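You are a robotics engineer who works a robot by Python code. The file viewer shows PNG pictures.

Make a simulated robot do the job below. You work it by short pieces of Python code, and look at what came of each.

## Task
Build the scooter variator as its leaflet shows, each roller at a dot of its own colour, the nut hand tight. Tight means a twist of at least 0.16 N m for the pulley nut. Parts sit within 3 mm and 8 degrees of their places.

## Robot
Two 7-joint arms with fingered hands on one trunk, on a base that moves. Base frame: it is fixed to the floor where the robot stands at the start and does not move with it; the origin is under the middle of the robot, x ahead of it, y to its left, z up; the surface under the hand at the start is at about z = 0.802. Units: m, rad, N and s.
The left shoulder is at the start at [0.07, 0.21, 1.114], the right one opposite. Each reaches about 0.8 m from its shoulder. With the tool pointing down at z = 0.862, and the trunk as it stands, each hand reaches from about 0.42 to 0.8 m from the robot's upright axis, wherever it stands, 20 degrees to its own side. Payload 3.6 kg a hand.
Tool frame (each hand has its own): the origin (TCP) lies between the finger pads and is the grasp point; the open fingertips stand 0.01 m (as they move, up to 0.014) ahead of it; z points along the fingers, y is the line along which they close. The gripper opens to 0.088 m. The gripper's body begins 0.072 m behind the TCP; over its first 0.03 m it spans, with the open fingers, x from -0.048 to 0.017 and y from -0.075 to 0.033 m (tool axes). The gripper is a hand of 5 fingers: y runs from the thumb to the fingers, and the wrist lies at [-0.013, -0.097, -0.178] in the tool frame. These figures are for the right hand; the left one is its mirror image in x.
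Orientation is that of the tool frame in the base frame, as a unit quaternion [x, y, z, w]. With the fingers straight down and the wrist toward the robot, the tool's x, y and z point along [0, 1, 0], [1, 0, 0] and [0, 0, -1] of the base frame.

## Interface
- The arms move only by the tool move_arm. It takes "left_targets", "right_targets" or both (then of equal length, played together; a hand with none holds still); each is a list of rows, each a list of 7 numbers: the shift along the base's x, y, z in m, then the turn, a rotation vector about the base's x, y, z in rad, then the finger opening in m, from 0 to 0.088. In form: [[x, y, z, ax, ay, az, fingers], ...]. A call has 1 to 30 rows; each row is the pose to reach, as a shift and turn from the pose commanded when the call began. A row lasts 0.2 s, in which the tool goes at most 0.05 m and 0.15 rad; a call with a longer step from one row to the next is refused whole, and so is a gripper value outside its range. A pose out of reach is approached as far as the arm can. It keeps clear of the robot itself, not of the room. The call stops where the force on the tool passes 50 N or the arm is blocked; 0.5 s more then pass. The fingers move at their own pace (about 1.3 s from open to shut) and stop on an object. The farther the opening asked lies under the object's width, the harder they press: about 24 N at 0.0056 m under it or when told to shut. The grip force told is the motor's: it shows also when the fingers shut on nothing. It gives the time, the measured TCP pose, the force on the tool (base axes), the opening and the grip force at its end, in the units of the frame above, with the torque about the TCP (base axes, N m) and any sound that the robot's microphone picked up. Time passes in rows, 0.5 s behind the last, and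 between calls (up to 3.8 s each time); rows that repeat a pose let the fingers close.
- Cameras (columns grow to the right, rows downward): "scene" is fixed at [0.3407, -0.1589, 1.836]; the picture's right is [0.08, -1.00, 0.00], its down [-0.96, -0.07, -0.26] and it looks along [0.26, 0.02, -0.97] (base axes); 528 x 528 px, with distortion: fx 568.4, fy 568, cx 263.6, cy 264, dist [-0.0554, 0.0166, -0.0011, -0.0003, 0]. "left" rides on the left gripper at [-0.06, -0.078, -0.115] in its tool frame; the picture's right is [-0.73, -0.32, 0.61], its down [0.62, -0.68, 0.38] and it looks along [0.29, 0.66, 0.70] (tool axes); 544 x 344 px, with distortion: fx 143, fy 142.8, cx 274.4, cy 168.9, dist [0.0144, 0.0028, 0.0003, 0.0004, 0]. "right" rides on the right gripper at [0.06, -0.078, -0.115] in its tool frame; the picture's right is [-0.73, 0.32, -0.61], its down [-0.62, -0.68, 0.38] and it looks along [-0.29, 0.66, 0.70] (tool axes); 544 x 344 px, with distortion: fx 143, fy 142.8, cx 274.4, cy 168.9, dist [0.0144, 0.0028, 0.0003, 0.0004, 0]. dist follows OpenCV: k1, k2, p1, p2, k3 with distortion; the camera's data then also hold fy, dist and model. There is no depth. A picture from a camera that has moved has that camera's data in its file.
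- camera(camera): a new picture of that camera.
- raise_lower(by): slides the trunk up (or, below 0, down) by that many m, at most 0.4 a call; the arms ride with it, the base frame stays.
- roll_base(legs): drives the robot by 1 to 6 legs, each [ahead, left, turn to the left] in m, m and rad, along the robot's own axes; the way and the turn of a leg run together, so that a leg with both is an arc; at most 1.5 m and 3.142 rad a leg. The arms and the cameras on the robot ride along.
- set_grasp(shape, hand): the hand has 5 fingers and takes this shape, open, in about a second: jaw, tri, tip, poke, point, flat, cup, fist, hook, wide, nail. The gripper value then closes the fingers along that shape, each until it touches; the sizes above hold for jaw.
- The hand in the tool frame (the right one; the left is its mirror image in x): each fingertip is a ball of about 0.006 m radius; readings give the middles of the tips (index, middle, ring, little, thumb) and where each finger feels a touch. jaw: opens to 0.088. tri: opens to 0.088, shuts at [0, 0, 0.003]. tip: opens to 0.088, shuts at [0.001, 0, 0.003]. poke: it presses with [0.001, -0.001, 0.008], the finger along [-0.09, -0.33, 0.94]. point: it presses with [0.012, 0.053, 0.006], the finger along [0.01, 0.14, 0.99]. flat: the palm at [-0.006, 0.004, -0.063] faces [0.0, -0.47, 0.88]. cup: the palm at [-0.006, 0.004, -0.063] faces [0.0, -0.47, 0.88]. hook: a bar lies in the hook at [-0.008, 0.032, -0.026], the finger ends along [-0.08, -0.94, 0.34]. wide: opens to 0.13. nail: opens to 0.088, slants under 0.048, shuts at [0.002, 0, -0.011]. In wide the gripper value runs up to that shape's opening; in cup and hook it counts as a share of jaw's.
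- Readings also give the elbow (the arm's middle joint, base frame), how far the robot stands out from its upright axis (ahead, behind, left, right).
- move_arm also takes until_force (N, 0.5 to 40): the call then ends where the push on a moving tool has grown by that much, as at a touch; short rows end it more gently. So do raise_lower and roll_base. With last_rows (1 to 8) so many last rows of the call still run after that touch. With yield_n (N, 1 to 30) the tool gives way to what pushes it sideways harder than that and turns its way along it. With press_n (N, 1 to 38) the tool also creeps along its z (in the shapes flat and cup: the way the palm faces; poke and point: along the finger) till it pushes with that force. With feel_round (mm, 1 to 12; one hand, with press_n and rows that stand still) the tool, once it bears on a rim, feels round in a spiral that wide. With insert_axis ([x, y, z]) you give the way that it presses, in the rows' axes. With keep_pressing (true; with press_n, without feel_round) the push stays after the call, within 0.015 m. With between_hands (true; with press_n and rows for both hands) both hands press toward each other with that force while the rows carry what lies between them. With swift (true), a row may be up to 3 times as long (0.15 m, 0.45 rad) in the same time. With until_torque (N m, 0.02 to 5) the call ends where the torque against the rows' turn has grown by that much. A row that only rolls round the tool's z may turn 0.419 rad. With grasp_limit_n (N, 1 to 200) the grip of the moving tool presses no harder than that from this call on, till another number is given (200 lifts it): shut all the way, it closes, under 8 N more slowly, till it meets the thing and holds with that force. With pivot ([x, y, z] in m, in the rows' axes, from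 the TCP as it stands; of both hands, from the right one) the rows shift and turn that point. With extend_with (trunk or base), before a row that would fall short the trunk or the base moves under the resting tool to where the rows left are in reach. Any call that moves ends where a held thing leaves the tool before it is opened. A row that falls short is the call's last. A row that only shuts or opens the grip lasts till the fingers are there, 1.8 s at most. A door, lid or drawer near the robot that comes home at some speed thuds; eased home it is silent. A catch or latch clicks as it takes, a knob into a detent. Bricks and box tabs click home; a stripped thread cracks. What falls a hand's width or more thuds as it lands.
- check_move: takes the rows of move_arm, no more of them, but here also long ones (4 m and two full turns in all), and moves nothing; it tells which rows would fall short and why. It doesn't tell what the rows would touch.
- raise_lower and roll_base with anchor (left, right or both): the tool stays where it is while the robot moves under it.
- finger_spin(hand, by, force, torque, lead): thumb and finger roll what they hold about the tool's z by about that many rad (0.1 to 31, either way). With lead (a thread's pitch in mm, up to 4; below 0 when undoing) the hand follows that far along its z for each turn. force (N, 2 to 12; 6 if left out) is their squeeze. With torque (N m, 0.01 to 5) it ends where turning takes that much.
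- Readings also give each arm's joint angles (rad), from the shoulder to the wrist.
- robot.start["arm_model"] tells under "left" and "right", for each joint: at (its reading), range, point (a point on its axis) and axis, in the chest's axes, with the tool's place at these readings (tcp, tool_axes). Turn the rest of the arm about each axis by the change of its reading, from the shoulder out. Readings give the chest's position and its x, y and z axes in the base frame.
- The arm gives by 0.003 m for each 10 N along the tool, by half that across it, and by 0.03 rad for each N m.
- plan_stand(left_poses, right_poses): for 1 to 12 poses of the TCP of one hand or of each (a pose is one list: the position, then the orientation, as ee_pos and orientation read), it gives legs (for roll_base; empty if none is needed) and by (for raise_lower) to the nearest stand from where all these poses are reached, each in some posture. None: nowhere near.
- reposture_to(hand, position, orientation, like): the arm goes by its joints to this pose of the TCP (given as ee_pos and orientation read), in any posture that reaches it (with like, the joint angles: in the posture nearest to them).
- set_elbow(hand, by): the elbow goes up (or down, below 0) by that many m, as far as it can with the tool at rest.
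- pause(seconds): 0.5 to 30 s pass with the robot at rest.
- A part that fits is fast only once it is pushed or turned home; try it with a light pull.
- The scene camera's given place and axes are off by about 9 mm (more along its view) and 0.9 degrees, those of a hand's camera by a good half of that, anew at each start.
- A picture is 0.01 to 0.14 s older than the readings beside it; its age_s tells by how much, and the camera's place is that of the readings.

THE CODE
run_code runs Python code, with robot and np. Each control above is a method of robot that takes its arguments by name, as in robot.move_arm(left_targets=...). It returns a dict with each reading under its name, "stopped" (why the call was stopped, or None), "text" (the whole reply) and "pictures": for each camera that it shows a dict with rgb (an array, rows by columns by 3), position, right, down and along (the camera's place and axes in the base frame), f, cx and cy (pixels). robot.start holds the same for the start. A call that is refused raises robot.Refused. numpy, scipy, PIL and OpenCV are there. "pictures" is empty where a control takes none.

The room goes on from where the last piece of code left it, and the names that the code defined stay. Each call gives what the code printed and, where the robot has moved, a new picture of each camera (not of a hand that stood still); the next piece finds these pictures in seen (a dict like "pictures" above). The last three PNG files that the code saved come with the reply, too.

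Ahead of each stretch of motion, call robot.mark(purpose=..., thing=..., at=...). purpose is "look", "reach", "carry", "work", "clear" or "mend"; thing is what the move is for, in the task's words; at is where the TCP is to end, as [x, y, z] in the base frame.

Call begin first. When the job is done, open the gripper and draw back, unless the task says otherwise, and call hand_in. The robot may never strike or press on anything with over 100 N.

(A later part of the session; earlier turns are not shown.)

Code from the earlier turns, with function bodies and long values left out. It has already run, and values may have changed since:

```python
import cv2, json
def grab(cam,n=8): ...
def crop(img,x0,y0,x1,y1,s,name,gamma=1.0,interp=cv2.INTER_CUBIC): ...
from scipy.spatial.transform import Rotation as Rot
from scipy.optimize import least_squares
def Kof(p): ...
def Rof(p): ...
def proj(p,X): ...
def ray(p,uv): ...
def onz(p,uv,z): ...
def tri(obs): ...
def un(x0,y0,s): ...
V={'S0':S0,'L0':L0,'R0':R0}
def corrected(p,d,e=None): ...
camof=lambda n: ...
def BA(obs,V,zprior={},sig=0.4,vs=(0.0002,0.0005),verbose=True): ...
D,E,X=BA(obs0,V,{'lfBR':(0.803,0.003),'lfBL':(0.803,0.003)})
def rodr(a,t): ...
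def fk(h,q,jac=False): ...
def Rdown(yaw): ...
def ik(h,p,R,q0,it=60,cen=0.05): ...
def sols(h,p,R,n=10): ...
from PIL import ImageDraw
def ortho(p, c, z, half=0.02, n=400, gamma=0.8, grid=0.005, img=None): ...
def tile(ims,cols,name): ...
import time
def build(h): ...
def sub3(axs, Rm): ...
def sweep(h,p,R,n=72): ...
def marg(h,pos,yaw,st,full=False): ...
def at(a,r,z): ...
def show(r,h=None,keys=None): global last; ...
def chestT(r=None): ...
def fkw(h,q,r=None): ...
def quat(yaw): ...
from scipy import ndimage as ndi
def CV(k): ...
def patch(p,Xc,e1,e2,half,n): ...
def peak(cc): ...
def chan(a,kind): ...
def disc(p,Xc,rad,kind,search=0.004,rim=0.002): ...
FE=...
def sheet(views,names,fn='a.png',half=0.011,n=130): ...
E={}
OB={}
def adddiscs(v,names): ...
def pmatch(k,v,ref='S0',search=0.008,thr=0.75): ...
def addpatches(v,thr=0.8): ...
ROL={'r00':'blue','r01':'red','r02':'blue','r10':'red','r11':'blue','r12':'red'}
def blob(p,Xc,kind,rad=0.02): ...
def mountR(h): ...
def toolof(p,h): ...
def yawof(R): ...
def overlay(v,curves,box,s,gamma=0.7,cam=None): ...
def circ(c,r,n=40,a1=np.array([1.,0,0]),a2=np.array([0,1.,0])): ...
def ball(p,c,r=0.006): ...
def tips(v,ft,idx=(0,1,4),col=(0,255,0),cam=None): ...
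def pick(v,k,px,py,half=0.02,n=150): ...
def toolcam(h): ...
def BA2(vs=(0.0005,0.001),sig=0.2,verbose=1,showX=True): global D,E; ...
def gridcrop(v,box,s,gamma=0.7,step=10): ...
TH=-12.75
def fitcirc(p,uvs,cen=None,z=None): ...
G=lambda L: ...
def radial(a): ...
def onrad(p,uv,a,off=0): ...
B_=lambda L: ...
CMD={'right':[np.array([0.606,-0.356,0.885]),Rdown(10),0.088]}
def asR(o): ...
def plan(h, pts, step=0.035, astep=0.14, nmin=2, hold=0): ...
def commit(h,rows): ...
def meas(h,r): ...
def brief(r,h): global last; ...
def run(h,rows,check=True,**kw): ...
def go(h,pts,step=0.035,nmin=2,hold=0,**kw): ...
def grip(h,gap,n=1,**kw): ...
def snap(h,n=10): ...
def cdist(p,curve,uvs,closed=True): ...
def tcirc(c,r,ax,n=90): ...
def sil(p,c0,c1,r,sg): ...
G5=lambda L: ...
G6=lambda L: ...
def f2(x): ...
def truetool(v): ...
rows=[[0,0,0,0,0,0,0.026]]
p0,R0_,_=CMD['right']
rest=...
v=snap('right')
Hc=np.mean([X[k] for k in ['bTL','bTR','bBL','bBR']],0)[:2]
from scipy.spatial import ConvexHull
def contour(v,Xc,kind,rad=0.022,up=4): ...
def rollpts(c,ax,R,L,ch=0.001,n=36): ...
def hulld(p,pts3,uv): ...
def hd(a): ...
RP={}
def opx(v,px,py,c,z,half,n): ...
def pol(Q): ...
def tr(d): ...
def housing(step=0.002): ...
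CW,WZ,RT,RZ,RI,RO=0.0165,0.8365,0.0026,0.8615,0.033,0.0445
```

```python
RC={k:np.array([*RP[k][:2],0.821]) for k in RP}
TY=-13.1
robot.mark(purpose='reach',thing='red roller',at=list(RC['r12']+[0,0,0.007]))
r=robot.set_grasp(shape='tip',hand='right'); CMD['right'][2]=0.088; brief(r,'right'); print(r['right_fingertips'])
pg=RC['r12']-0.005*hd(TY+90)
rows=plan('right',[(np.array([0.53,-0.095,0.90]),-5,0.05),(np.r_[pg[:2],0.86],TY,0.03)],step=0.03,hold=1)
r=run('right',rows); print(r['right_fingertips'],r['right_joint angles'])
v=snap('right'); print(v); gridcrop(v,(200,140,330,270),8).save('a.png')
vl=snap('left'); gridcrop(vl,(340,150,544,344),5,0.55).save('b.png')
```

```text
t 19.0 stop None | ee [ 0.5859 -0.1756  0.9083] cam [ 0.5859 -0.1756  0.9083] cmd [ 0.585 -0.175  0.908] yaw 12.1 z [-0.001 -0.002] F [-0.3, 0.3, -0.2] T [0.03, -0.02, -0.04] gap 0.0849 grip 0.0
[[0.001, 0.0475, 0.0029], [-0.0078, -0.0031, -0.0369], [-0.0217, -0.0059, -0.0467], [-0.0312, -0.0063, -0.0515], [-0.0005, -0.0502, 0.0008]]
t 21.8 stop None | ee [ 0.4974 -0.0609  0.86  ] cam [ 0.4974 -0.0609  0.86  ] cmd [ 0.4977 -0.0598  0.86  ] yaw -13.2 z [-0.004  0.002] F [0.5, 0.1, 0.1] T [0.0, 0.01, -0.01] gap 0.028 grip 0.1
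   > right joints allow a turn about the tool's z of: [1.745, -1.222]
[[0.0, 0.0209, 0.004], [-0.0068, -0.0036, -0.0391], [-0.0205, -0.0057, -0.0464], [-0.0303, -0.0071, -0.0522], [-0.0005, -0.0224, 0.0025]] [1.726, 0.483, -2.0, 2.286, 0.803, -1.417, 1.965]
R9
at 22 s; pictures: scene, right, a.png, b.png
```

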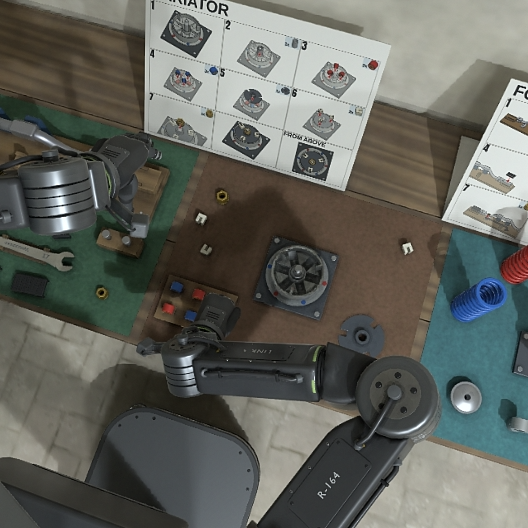

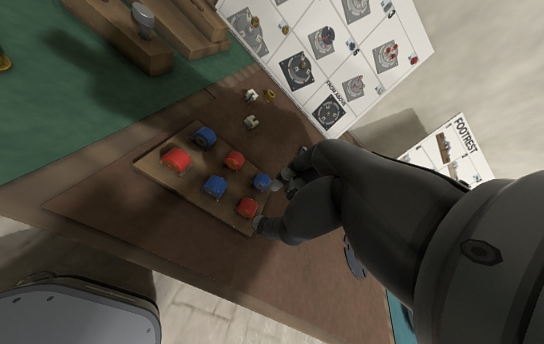

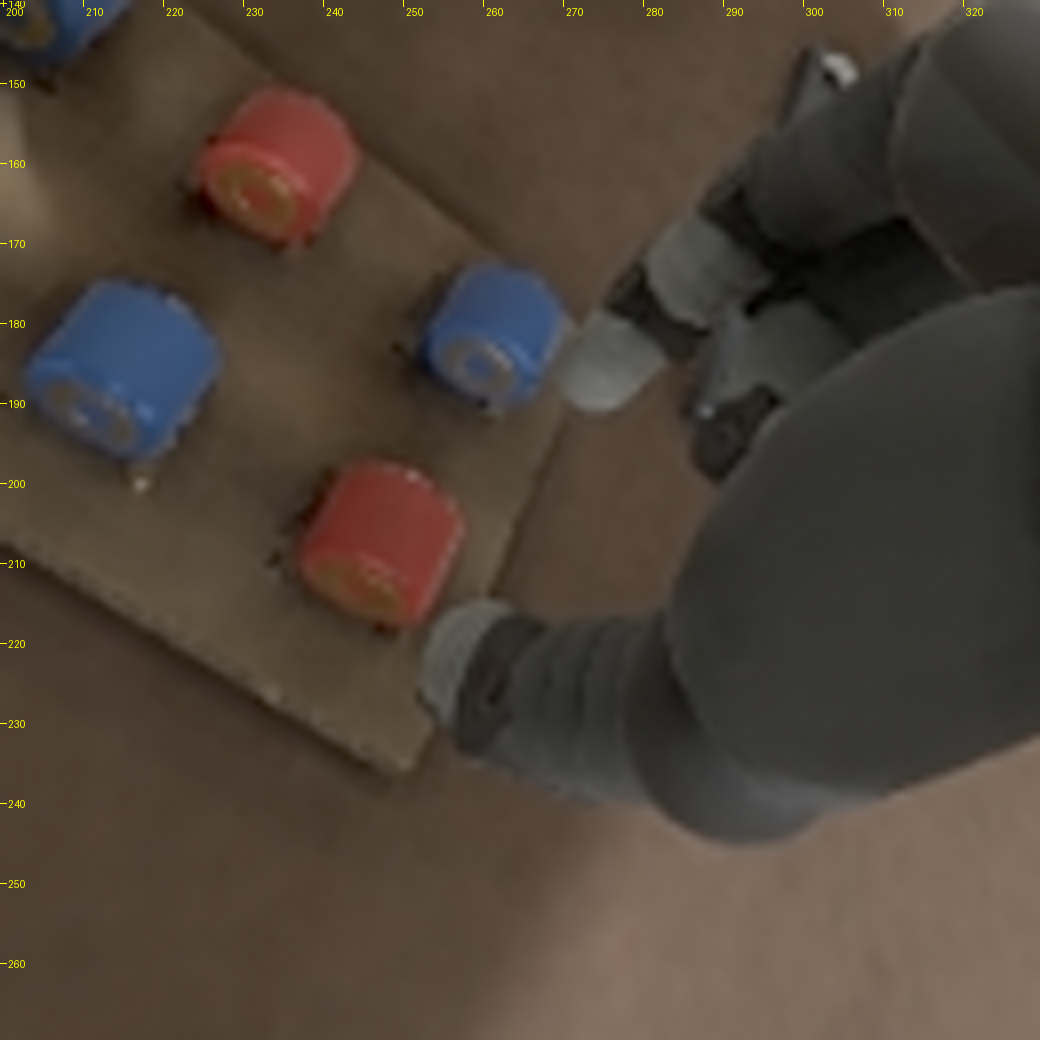

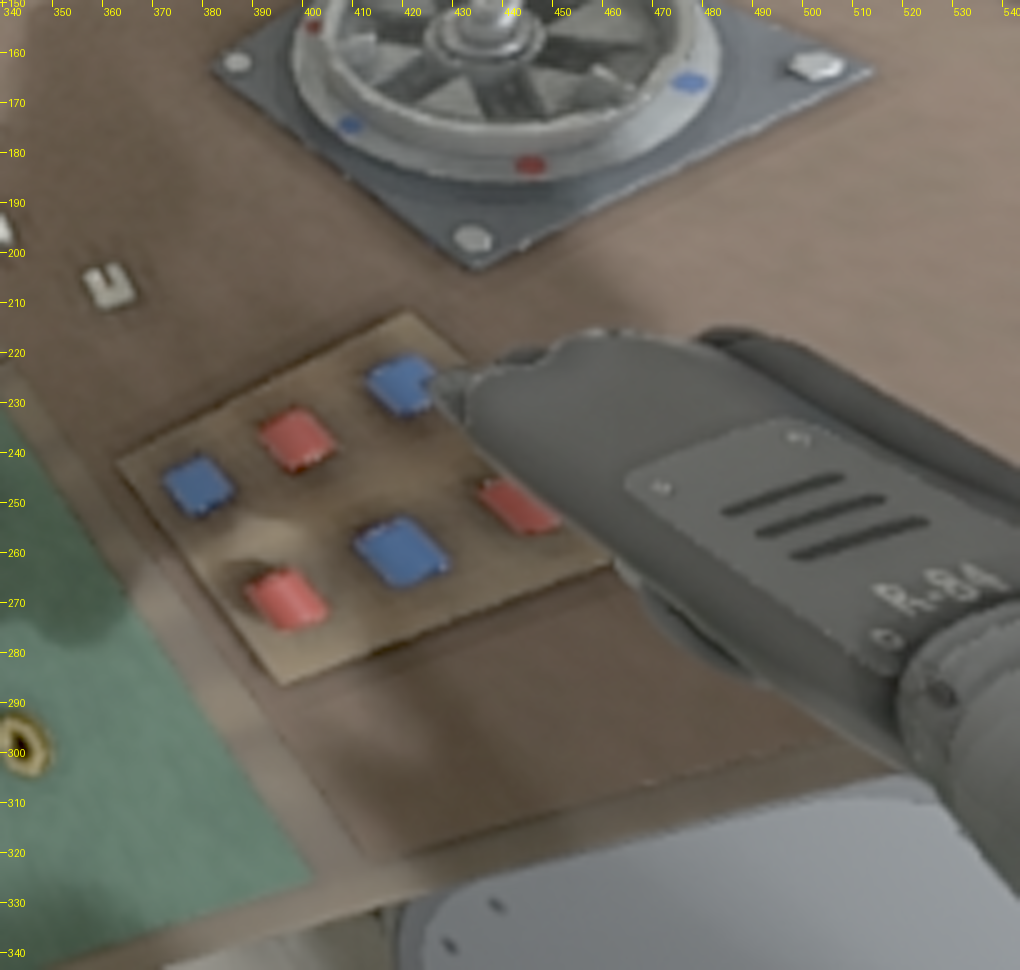

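```python
tcR=corrected(toolcam('right'),D['right'])
def onx(p,uv,x): d=ray(p,uv)[0]; return p['position']+d*(x-p['position'][0])/d[0]
for nm,uv,x in [('mid DIP centre',(290.5,194.5),-0.005),('mid DIP screw',(287.8,191),-0.002),('mid DIP low edge',(286,192.5),-0.007),('mid phal edge',(290,179),-0.007),('mid PIP?',(300,173),-0.004),('idx DIP',(280,178.5),0.003),('idx PIP',(291,166.5),0.004),('idx tip',(274.5,186.5),0.0),('thumb IP',(261,225),0.006)]:
    print(nm,onx(tcR,uv,x))
V['L10']['read']=last
addpatches('R9'); adddiscs('L10','bTL bBL bBR dF dFL dL'); addpatches('L10')
def resect(v,extra=None,vs=(0.0007,0.001),sig=0.2):
    # pose of one view from the known landmarks
    ks=[k for k in OB if v in OB[k] and len(OB[k])>=3]; Xs=np.array([X[k] for k in ks]); uv=np.array([OB[k][v] for k in ks])
    def f(e):
        q=corrected(V[v],D[camof(v)],e); o=[e[:3]/vs[0],e[3:]/vs[1]]
        if len(ks): o.append((proj(q,Xs)-uv).ravel()/sig)
        if extra: o.append(extra(q))
        return np.concatenate(o)
    so=least_squares(f,np.zeros(6),x_scale=1e-3,loss='soft_l1',f_scale=1.5); E[v]=so.x
    return len(ks),(so.x*1000).round(1),np.sqrt(np.mean((so.fun[6:]*sig)**2)).round(2)
print(resect('R9'),resect('L10'))
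def rolcon(v,c,kind):
    return contour(v,c,kind,rad=0.02)
def fitroller(k,views,x0=None,fixz=0.821):
    cons={v:rolcon(v,RC[k],ROL[k]) for v in views}; cons={v:c for v,c in cons.items() if c is not None and len(c)>10}; cm={v:CV(v) for v in cons}
    f=lambda x:np.concatenate([hulld(cm[v],rollpts(x[:3],hd(x[3]),0.0099,0.015),cons[v]) for v in cons]+[[(x[2]-fixz)/0.0002,(x[3]-TY)/1.5]])
    so=least_squares(f,np.r_[RC[k],TY],x_scale=[1e-3]*3+[3],loss='soft_l1',f_scale=0.3); return so.x,np.median(np.abs(so.fun)).round(2)
for k in ['r12','r02','r11','r01']: print(k,RC[k],fitroller(k,['R9']))
print('true tool - cmd',truetool('R9')[0]-CMD['right'][0],truetool('R8')[0]-[0.585,-0.175,0.908])
```

```text
mid DIP centre [-0.005   0.0054 -0.0218]
mid DIP screw [-0.002   0.0077 -0.0204]
mid DIP low edge [-0.007   0.0128 -0.0106]
mid phal edge [-0.007   0.0319 -0.0097]
mid PIP? [-0.004   0.0292 -0.028 ]
idx DIP [ 0.003   0.0259 -0.0064]
idx PIP [ 0.004   0.0355 -0.021 ]
idx tip [0.     0.0211 0.0043]
thumb IP [ 0.006  -0.0288 -0.0114]
(10, array([-0.1, -0.3,  0.6, -0.4, -0.3, -0.1]), np.float64(0.05)) (21, array([ 0.6,  0.8,  0.5,  0.3, -0.7,  1.6]), np.float64(0.07))
r12 [ 0.4988 -0.0549  0.821 ] (array([  0.4989,  -0.0532,   0.821 , -12.9437]), np.float64(0.21))
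r02 [ 0.5392 -0.0655  0.821 ] (array([  0.5394,  -0.0642,   0.821 , -13.1418]), np.float64(0.26))
r11 [ 0.5079 -0.0123  0.821 ] (array([  0.5093,  -0.0115,   0.821 , -12.9804]), np.float64(0.58))
r01 [ 0.5494 -0.0214  0.821 ] (array([  0.5482,  -0.02  ,   0.821 , -12.9493]), np.float64(0.42))
true tool - cmd [0.0007 0.0014 0.0003] [0.0007 0.0012 0.0008]
at 22 s; pictures: none, as the robot has not moved
```

```python
BIAS={'right':np.array([0.0007,0.0013,0.0004]),'left':np.zeros(3)}
rc=np.array([0.4988,-0.0543,0.821])
tg=rc-0.0048*hd(TY+90)+[0,0,0.0088]+0.0005*hd(TY)-BIAS['right']
robot.mark(purpose='reach',thing='red roller',at=list(tg))
r=go('right',[(tg,TY,0.025)],step=0.012,hold=1); print(r['right_fingertips'],r['right_joint angles'])
v=snap('right'); print(v); addpatches(v); print(resect(v))
def rollcurves(c,ax,col=(255,255,0)):
    ax=np.array(ax)/np.linalg.norm(ax); a1=np.cross(ax,[0,0,1.]); a1/=np.linalg.norm(a1); a2=np.cross(ax,a1)
    return [(circ(c+sg*ax*0.0072,0.0097,40,a1,a2),col) for sg in (-1,1)]
def tips(v,ft,idx=(0,1,4),col=(0,255,0),cam=None):
    t,R=truetool(v); p=CV(v); return [(ball(p,t+R@np.array(ft[i])),col) for i in idx]
overlay(v,tips(v,r['right_fingertips'],(0,4))+rollcurves(rc,hd(TY))+rollcurves(RC['r02'],hd(TY))+rollcurves(RC['r11'],hd(TY))+rollcurves(RC['r01'],hd(TY)),(205,140,305,240),11).save('a.png')
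print(truetool(v)[0]-CMD['right'][0])
```

```text
t 22.8 stop None | ee [ 0.497  -0.0611  0.8298] cam [ 0.497  -0.0611  0.8298] cmd [ 0.4975 -0.0604  0.8294] yaw -13.2 z [-0.001  0.002] F [-0.4, -0.2, 0.6] T [-0.01, 0.01, 0.03] gap 0.0224 grip 0.1
   > right joints allow a turn about the tool's z of: [1.745, -1.222]
[[0.0009, 0.0183, 0.0035], [-0.0068, -0.0036, -0.0391], [-0.021, -0.0054, -0.0473], [-0.0303, -0.0071, -0.0522], [-0.001, -0.0192, 0.0032]] [1.756, 0.407, -2.162, 2.248, 0.73, -1.323, 2.091]
R11
(8, array([-0.4, -1.2, -0.1, -0.1,  0.2, -0.9]), np.float64(0.04))
[0.0001 0.0008 0.0008]
at 23 s; pictures: scene, right, a.png
```

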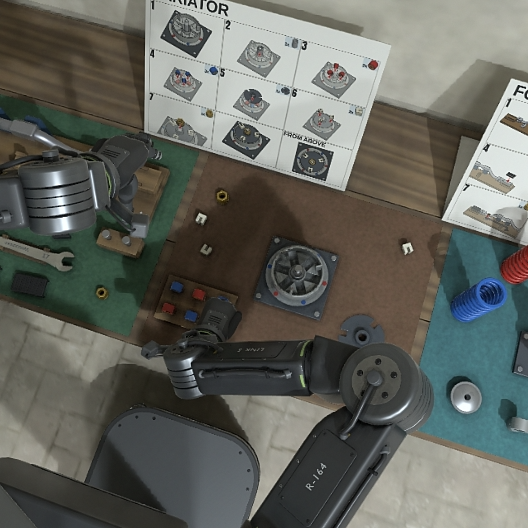

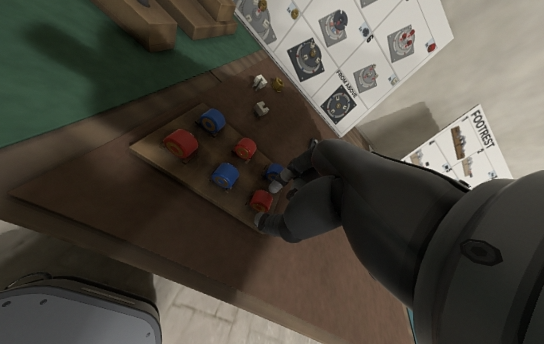

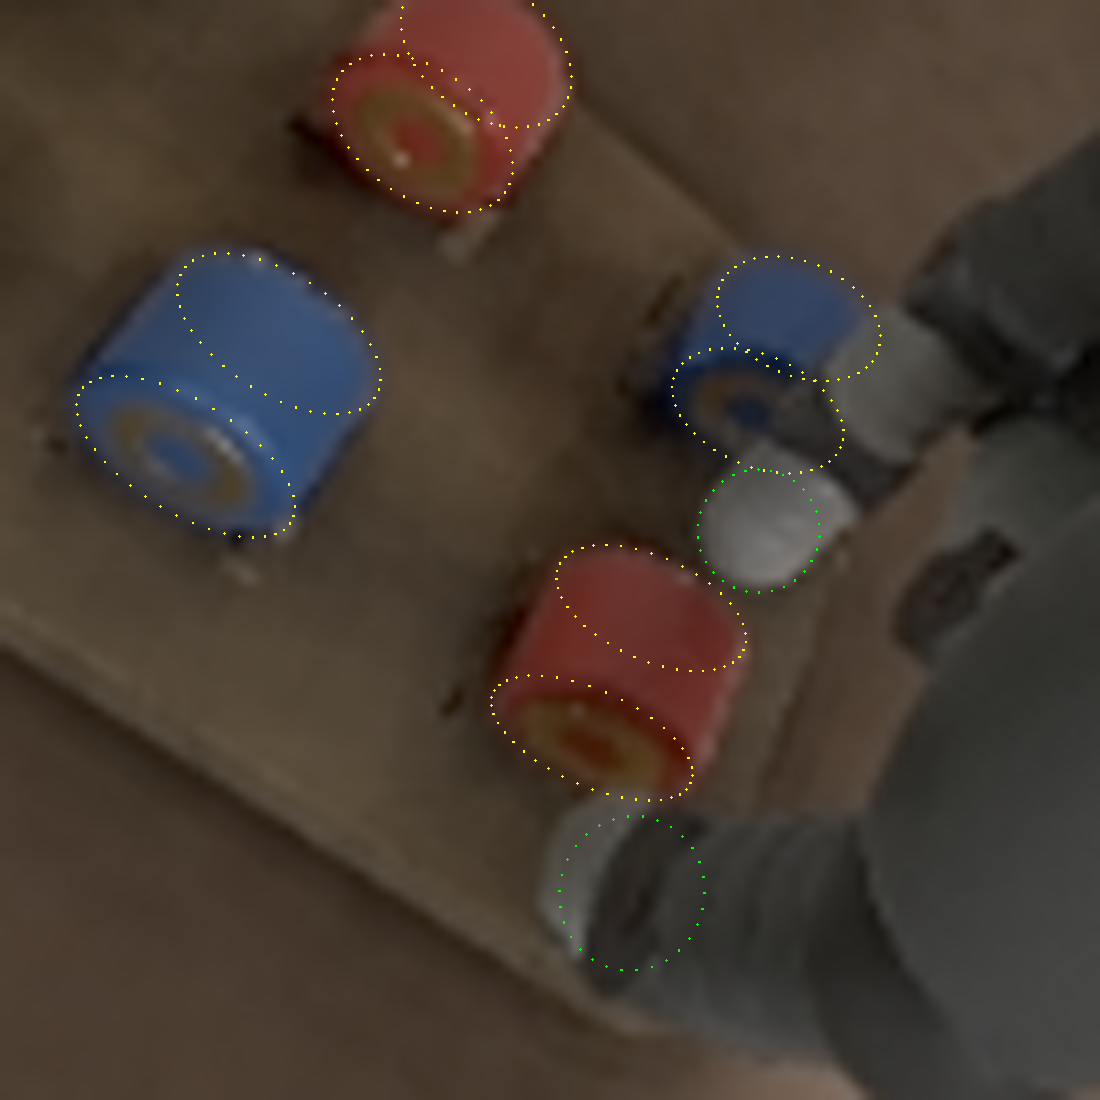

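```python
d=0.0007*hd(TY+90)+[0,0,-0.001]
r=run('right',[[*d,0,0,0,0.022],[*d,0,0,0,0.0],[*d,0,0,0,0.0]],check=False,grasp_limit_n=8); print(r['right_fingertips'])
v=snap('right'); print(v); addpatches(v); print(resect(v))
overlay(v,tips(v,r['right_fingertips'],(0,4))+rollcurves(rc,hd(TY))+rollcurves(RC['r11'],hd(TY))+rollcurves(RC['r01'],hd(TY)),(205,140,305,240),11,0.55).save('a.png')
```

```text
t 24.6 stop None | ee [ 0.4996 -0.0597  0.8294] cam [ 0.4996 -0.0597  0.8294] cmd [ 0.4977 -0.0597  0.8284] yaw -13.2 z [-0.004  0.002] F [0.5, 0.7, -0.9] T [0.0, 0.01, 0.03] gap 0.0092 grip 8.0
   > right_mean force: [0.13, -0.26, -0.17]
   > right_touch: [[0.0005, 0.0074, 0.0032], -, -, -, [0.0003, -0.0084, 0.0036]]
   > right joints allow a turn about the tool's z of: [1.745, -1.222]
[[0.0001, 0.0103, 0.0029], [-0.0071, -0.0024, -0.046], [-0.0205, -0.0064, -0.0508], [-0.0296, -0.0063, -0.0573], [0.0005, -0.0121, 0.0022]]
R12
(8, array([-0.3, -0.3,  0.4, -0.2, -0.3, -0.3]), np.float64(0.04))
at 25 s; pictures: scene, right, a.png
```

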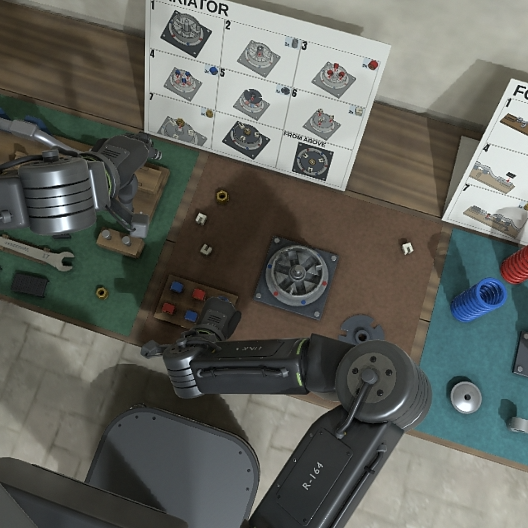

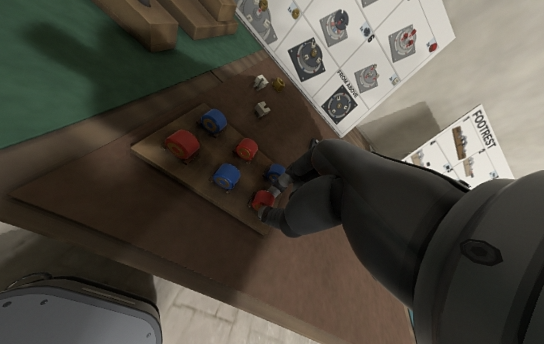

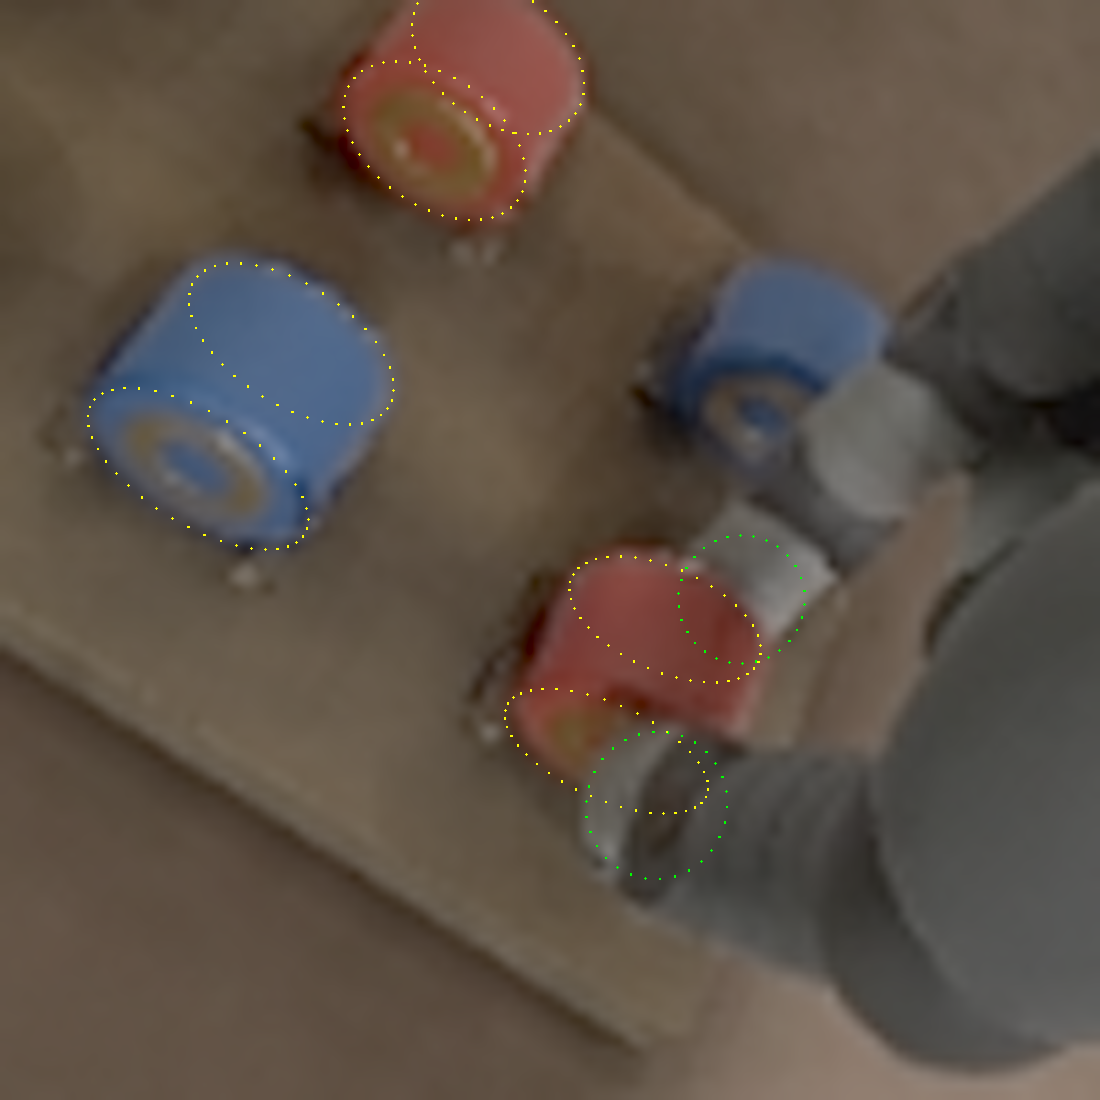

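```python
def chan_pose(h,a,yaw,inhand,rho,zc,tilt=0):
    # tool pose that puts the held roller's centre at radius rho, height zc in channel a; tilt>0 leans the hand toward the shaft
    er,et=radial(a); R=Rot.from_rotvec(-np.radians(tilt)*et).as_matrix()@Rdown(yaw)
    return np.r_[Hc,zc]+rho*er-R@np.array(inhand)-BIAS[h],R
a=TH+150; inh=[0.0047,-0.0006,0.0083]
ph,Rh=chan_pose('right',a,a-90,inh,0.0256,0.862)
robot.mark(purpose='carry',thing='red roller',at=list(ph+[0,0,-0.017]))
p0=CMD['right'][0]
rows=plan('right',[(p0+[0,0,0.02],TY,0),(p0+[0.018,-0.022,0.056],5,0),(ph+[-0.012,0.016,0.018],38,0),(ph,Rh,0)],step=0.03,hold=1); print(len(rows))
r=run('right',rows); print(r['right_fingertips'],r['right_joint angles'])
v=snap('right'); print(v); gridcrop(v,(215,150,315,260),10).save('a.png')
vl=snap('left',16); gridcrop(vl,(410,120,490,200),12).save('b.png'); print(vl)
sheet([v,vl],list(FE),'c.png')
```

```text
13
t 27.5 stop None | ee [ 0.5852 -0.1837  0.8693] cam [ 0.5852 -0.1837  0.8693] cmd [ 0.5848 -0.1836  0.8699] yaw 47.1 z [-0.002  0.005] F [0.2, -0.2, -0.2] T [0.01, 0.01, -0.03] gap 0.0093 grip 7.8
   > right_touch: [[-0.0003, 0.0071, 0.003], -, -, -, [-0.0004, -0.0081, 0.003]]
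   > right joints allow a turn about the tool's z of: [0.175, -1.222]
[[0.0001, 0.0103, 0.0029], [-0.0072, -0.002, -0.0489], [-0.021, -0.0039, -0.0551], [-0.0311, -0.0051, -0.059], [-0.0002, -0.0117, 0.003]] [1.752, 0.864, -2.026, 1.751, 1.852, -0.613, -0.339]
R13
L14
at 28 s; pictures: scene, right, a.png, b.png, c.png
```

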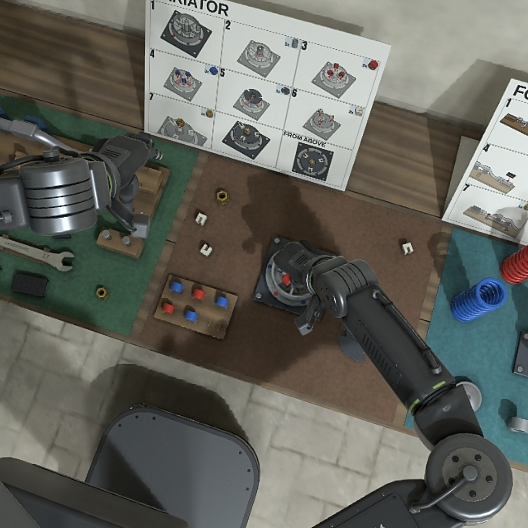

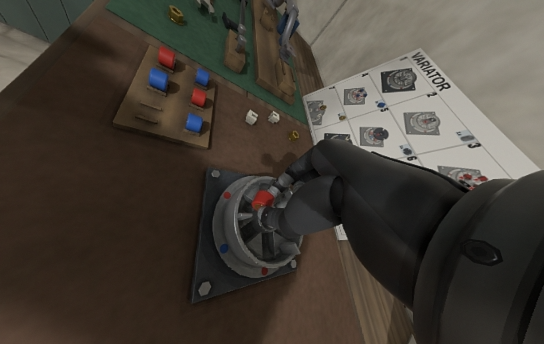

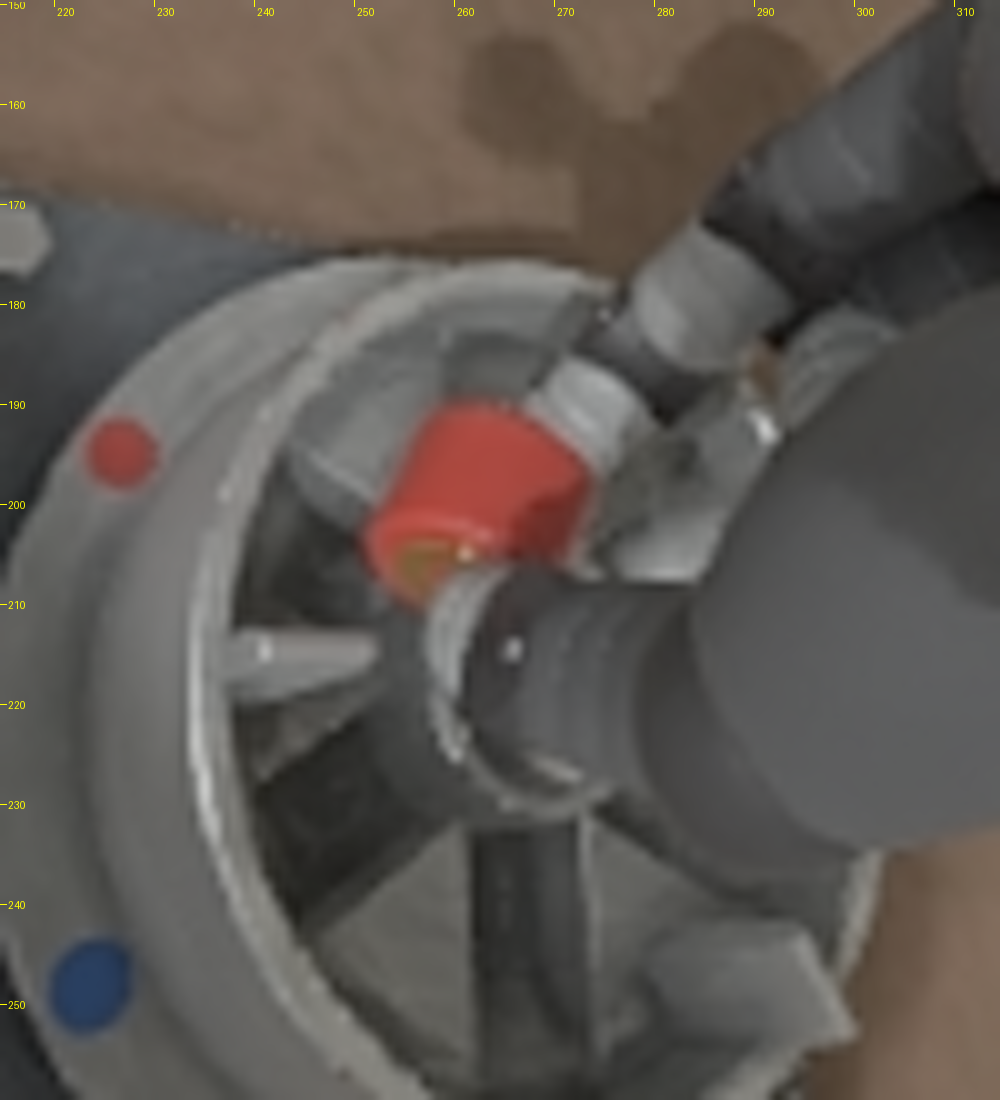

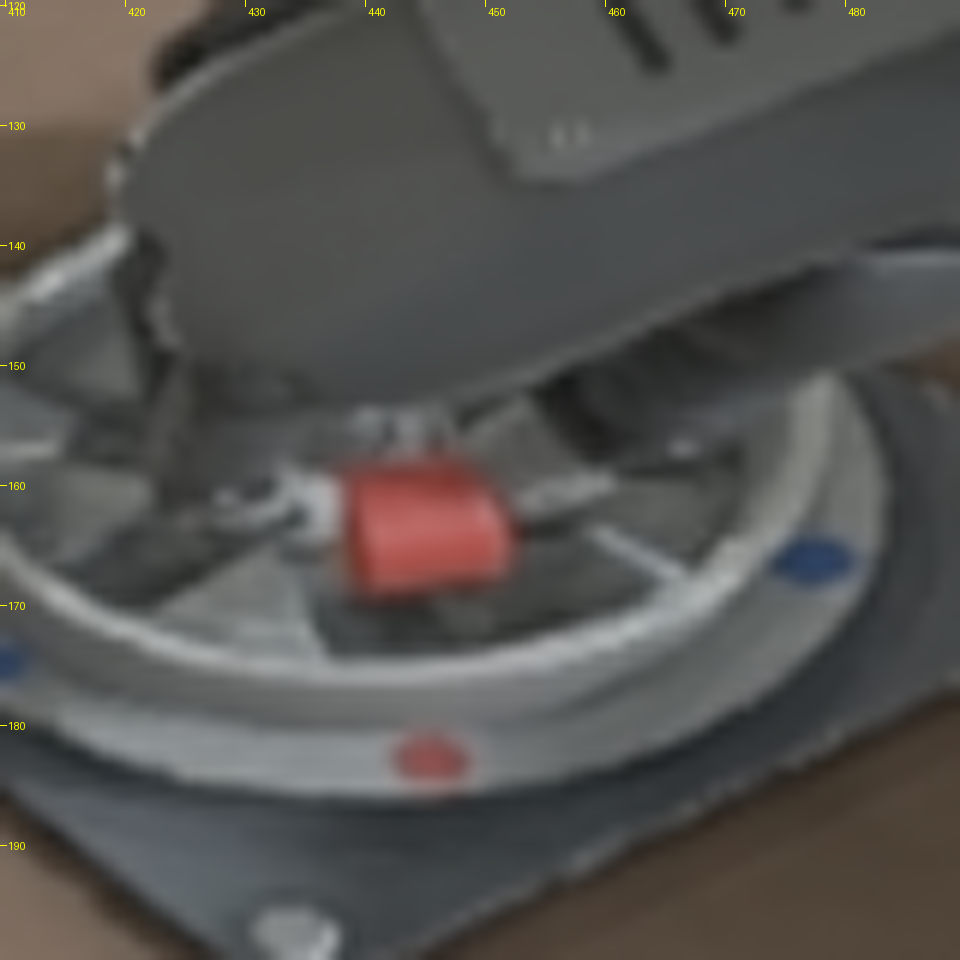

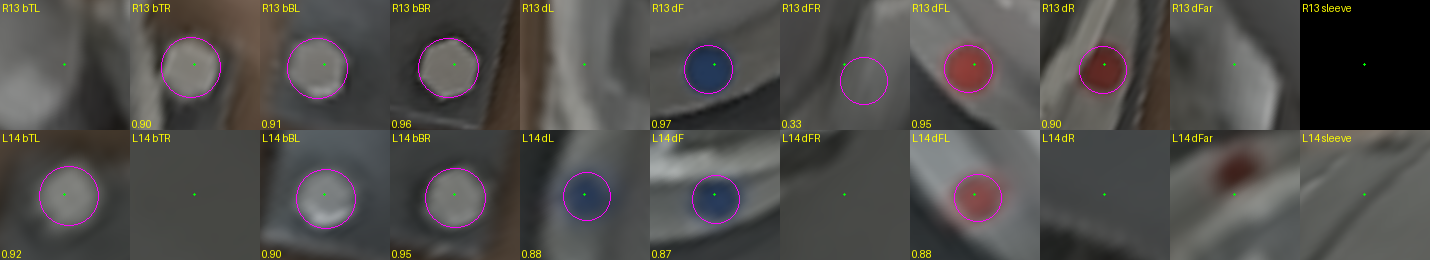

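```python
FE.pop('sleeve',None)
adddiscs('R13','bTR bBL bBR dF dFL dR'); addpatches('R13'); adddiscs('L14','bTL bBL bBR dF dFL dL'); addpatches('L14')
print(resect('R13'),resect('L14')); print('true-cmd',truetool('R13')[0]-CMD['right'][0])
def axof(yaw,pitch): return np.array([np.cos(np.radians(yaw))*np.cos(np.radians(pitch)),np.sin(np.radians(yaw))*np.cos(np.radians(pitch)),np.sin(np.radians(pitch))])
def fitheld(views,kind,c0,yaw0,zsig=0.001,asig=3.0,fn='a.png',rad=0.02,extra=[]):
    cons={v:contour(v,c0,kind,rad=rad) for v in views}; cons={v:c for v,c in cons.items() if c is not None and len(c)>10}; cm={v:CV(v) for v in cons}
    x=np.r_[c0,yaw0,0]; keep={v:np.ones(len(c),bool) for v,c in cons.items()}
    for it,th in enumerate([2.0,1.0,0.6,0.45]):
        for v in cons: keep[v]=hulld(cm[v],rollpts(x[:3],axof(*x[3:]),0.0099,0.015),cons[v])>-th*(1 if it else 1.3)
        f=lambda x:np.concatenate([hulld(cm[v],rollpts(x[:3],axof(*x[3:]),0.0099,0.015),cons[v][keep[v]]) for v in cons if keep[v].any()]+[[(x[2]-c0[2])/zsig*0.5,(x[3]-yaw0)/asig*0.5,x[4]/asig*0.5]])
        so=least_squares(f,x,x_scale=[1e-3]*3+[3,3],loss='soft_l1',f_scale=0.25); x=so.x
    ims=[]
    for v in cons:
        u=proj(cm[v],x[:3])[0].astype(int); w=20; box=(max(u[0]-w,0),max(u[1]-w,0),u[0]+w,u[1]+w); ax=axof(*x[3:]); im=overlay(v,rollcurves(x[:3],ax)+extra,box,12); d=ImageDraw.Draw(im)
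        for q,kp in zip(cons[v],keep[v]):
            q=(q-box[:2]+.5)*12-.5; d.ellipse([q[0]-1.5,q[1]-1.5,q[0]+1.5,q[1]+1.5],fill=(0,255,0) if kp else (0,0,0))
        ims.append(im)
    if fn: tile(ims,3,fn)
    return x,np.median(np.abs(so.fun)).round(2)
def chrel(x,a):
    er,et=radial(a); d=x[:3]-np.r_[Hc,0]; return 'rho %.1f tau %.2f z %.4f dyaw %.1f pitch %.1f'%(d@er*1000,d@et*1000,x[2],(x[3]-a-90+90)%180-90,x[4])
t_,R_=truetool('R13'); c0=t_+R_@inh; print('pred',chrel(np.r_[c0,a-90,0],a))
V['S14']=grab('scene',8)
for vs_ in (['R13'],['L14'],['R13','L14','S14'],['R13','L14']):
    x,m=fitheld(vs_,'red',c0,a-90,fn='a.png' if len(vs_)==3 else None); print(vs_,chrel(x,a),m,R_.T@(x[:3]-t_))
```

```text
(15, array([ 0.8, -0.9, -0.2,  0.1, -0.2, -0.6]), np.float64(0.18)) (21, array([ 0.5,  0.3, -0.5, -0.2,  0.2,  1.2]), np.float64(0.07))
true-cmd [ 0.0011  0.0006 -0.    ]
pred rho 24.9 tau 0.20 z 0.8616 dyaw 0.0 pitch 0.0
['R13'] rho 23.7 tau -0.97 z 0.8605 dyaw -0.2 pitch -1.6 0.15 [0.0035 0.0006 0.0094]
['L14'] rho 25.0 tau 1.26 z 0.8617 dyaw 0.7 pitch -6.7 0.12 [ 0.0048 -0.0017  0.0082]
['R13', 'L14', 'S14'] rho 25.0 tau 0.03 z 0.8622 dyaw 3.3 pitch 0.8 0.15 [ 0.0049 -0.0004  0.0077]
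['R13', 'L14'] rho 25.0 tau 0.22 z 0.8623 dyaw 4.1 pitch -0.6 0.13 [ 0.0048 -0.0006  0.0075]
at 28 s; pictures: a.png
```

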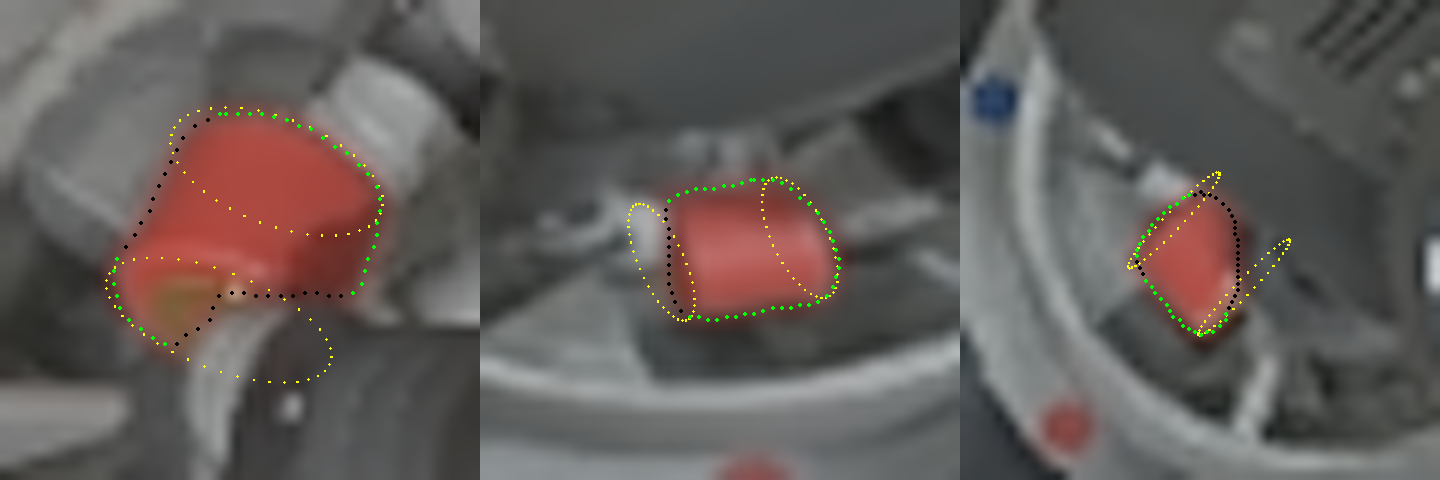

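```python
t=time.time(); BA2(vs=(0.0007,0.001),showX=False); print(time.time()-t)
Hc=np.mean([X[k] for k in ['bTL','bTR','bBL','bBR']],0)[:2]; ZB=np.mean([X[k][2] for k in ['bTL','bTR','bBL','bBR']]); print('Hc',Hc,'bolt z',ZB)
e_=(X['bTR']-X['bBR'])+(X['bTL']-X['bBL']); f_=(X['bTL']-X['bTR'])+(X['bBL']-X['bBR']); print('TH',np.degrees(np.arctan2(e_[1],e_[0])),np.degrees(np.arctan2(f_[1],f_[0]))-90,[pol(X[k]) for k in ['dL','dFL','dF','dR']])
print('true-cmd',truetool('R13')[0]-CMD['right'][0])
def fitheld(views,kind,c0,yaw0,zsig=0.001,asig=3.0,fn='a.png',rad=0.02,extra=[]):
    cons={v:contour(v,c0,kind,rad=rad) for v in views}; cons={v:c for v,c in cons.items() if c is not None and len(c)>10}; cm={v:CV(v) for v in cons}
    x=np.r_[c0,yaw0,0,np.full(len(cons),-0.3)]; keep={}
    hd_=lambda x,i,v,m:hulld(cm[v],rollpts(x[:3],axof(*x[3:5]),0.01,0.015,ch=0.0012),cons[v][m])-x[5+i]
    for th in [1.8,1.2,0.8,0.6]:
        for i,v in enumerate(cons): keep[v]=hd_(x,i,v,slice(None))>-th
        f=lambda x:np.concatenate([hd_(x,i,v,keep[v]) for i,v in enumerate(cons) if keep[v].any()]+[[(x[2]-c0[2])/zsig*0.5,(x[3]-yaw0)/asig*0.5,x[4]/asig*0.5],(x[5:]+0.3)/0.3*0.5])
        so=least_squares(f,x,x_scale=[1e-3]*3+[3,3]+[1]*len(cons),loss='cauchy',f_scale=0.35); x=so.x
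    ims=[]
    for v in cons:
        u=proj(cm[v],x[:3])[0].astype(int); w=20; box=(max(u[0]-w,0),max(u[1]-w,0),u[0]+w,u[1]+w); im=overlay(v,rollcurves(x[:3],axof(*x[3:5]))+extra,box,12); d=ImageDraw.Draw(im)
        for q,kp in zip(cons[v],keep[v]):
            q=(q-box[:2]+.5)*12-.5; d.ellipse([q[0]-1.5,q[1]-1.5,q[0]+1.5,q[1]+1.5],fill=(0,255,0) if kp else (0,0,0))
        ims.append(im)
    if fn: tile(ims,3,fn)
    return x,np.median(np.abs(so.fun)).round(2)
t_,R_=truetool('R13'); c0=t_+R_@inh; print('pred',chrel(np.r_[c0,yawof(R_),0],a))
for vs_ in (['R13'],['L14'],['R13','L14','S14'],['R13','L14']):
    x,m=fitheld(vs_,'red',c0,a-90,fn='a.png' if len(vs_)==3 else None); print(vs_,chrel(x,a),m,R_.T@(x[:3]-t_),x[5:])
```

```text
scene [  0.2   4.9  -2.5   9.1  -3.2 -14. ] +- [2.1 3.  1.7 2.9 2.1 1.7]
left [-2.6  3.3 -2.4  2.7  4.1 -4.2] +- [0.6 0.7 1.  2.  1.7 1.4]
right [ 2.  -4.3  7.8 -5.8  7.4  0.8] +- [0.5 0.5 0.8 1.6 1.4 1.4]
odo [ 0.001   0.0002 -0.0004] cost 75.59566099399395
R7 17 rms 0.06 [ 0.2  1.8 -0.1  0.2 -0.7 -0.2] {}
R8 19 rms 0.06 [ 0.6  0.4 -1.3 -1.1  1.   0.8] {}
R9 10 rms 0.04 [ 0.   0.1  0.5 -0.2 -0.3  0.2] {}
L10 21 rms 0.06 [ 0.3  0.6  0.6  0.3 -0.5  0.9] {}
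R11 8 rms 0.03 [-0.2 -0.8 -0.2  0.1  0.3 -0.6] {}
R12 8 rms 0.03 [-0.2  0.1  0.2 -0.  -0.2  0. ] {}
R13 15 rms 0.09 [ 0.6 -0.6 -0.2 -0.  -0.1 -0.4] {}
L14 21 rms 0.06 [ 0.2  0.1 -0.5 -0.2  0.4  0.5] {}
14.136329412460327
Hc [ 0.6003 -0.1969] bolt z 0.8137750535101361
TH -12.573234680908453 -12.708540941750258 [array([ 0.0522, 77.4997,  0.8273]), array([  0.0523, 137.2165,   0.8268]), array([  0.0523, 197.4109,   0.8266]), array([  0.0525, 257.3261,   0.8267])]
true-cmd [ 0.0009  0.001  -0.    ]
pred rho 25.2 tau -0.01 z 0.8616 dyaw 0.0 pitch 0.0
['R13'] rho 24.3 tau -0.49 z 0.8617 dyaw -0.7 pitch -4.0 0.17 [ 0.0038 -0.0001  0.0082] [-0.3431]
['L14'] rho 25.0 tau 1.17 z 0.8616 dyaw 1.0 pitch -6.4 0.12 [ 0.0045 -0.0018  0.0083] [-0.0152]
['R13', 'L14', 'S14'] rho 25.5 tau 1.00 z 0.8640 dyaw -4.7 pitch -7.3 0.13 [ 0.0051 -0.0016  0.0059] [-0.5728  0.0093 -0.2534]
['R13', 'L14'] rho 25.4 tau 0.79 z 0.8635 dyaw -0.6 pitch -6.0 0.14 [ 0.0049 -0.0014  0.0064] [-0.3978 -0.0241]
at 28 s; pictures: a.png
```

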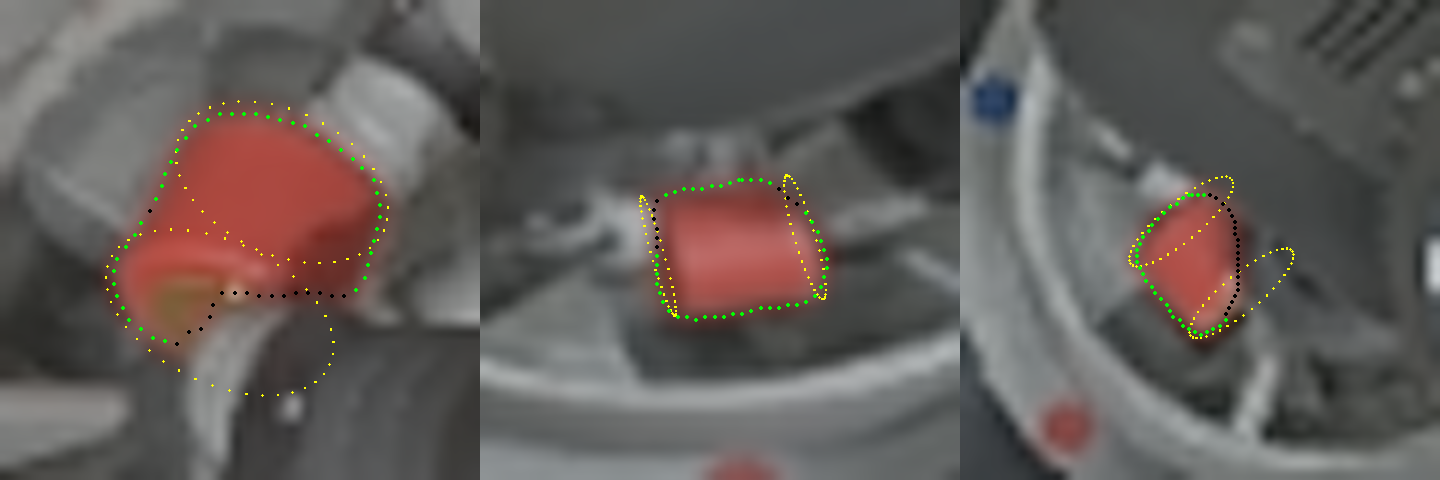

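```python
TH=-12.65; a=TH+150; er,et=radial(a)
p0,R0_,_=CMD['right']; d=-0.0008*et+0.0002*er
robot.mark(purpose='carry',thing='red roller into its channel',at=list(p0+d+[0,0,-0.017]))
rows=plan('right',[(p0+d+[0,0,-0.004],R0_,0),(p0+d+[0,0,-0.017],R0_,0)],step=0.004)
r=run('right',rows,until_force=2.5); print(r['right_fingertips'])
v=snap('right'); print(v); gridcrop(v,(215,150,315,260),10).save('a.png')
vl=snap('left',16); gridcrop(vl,(410,120,490,200),12).save('b.png'); print(vl)
```

```text
t 28.8 stop None | ee [ 0.5845 -0.1841  0.8542] cam [ 0.5845 -0.1841  0.8542] cmd [ 0.5852 -0.1828  0.8529] yaw 47.1 z [-0.002  0.005] F [-0.7, -0.1, 1.5] T [0.01, 0.01, -0.01] gap 0.0094 grip 8.3
   > right_touch: [[0.0016, 0.0076, 0.0034], -, -, -, [-0.0009, -0.0081, 0.0031]]
   > right joints allow a turn about the tool's z of: [0.0, -1.222]
[[0.0009, 0.01, 0.0029], [-0.0072, -0.002, -0.0489], [-0.021, -0.0039, -0.0551], [-0.0311, -0.0051, -0.059], [-0.0002, -0.0117, 0.003]]
R15
L16
at 29 s; pictures: scene, right, a.png, b.png
```

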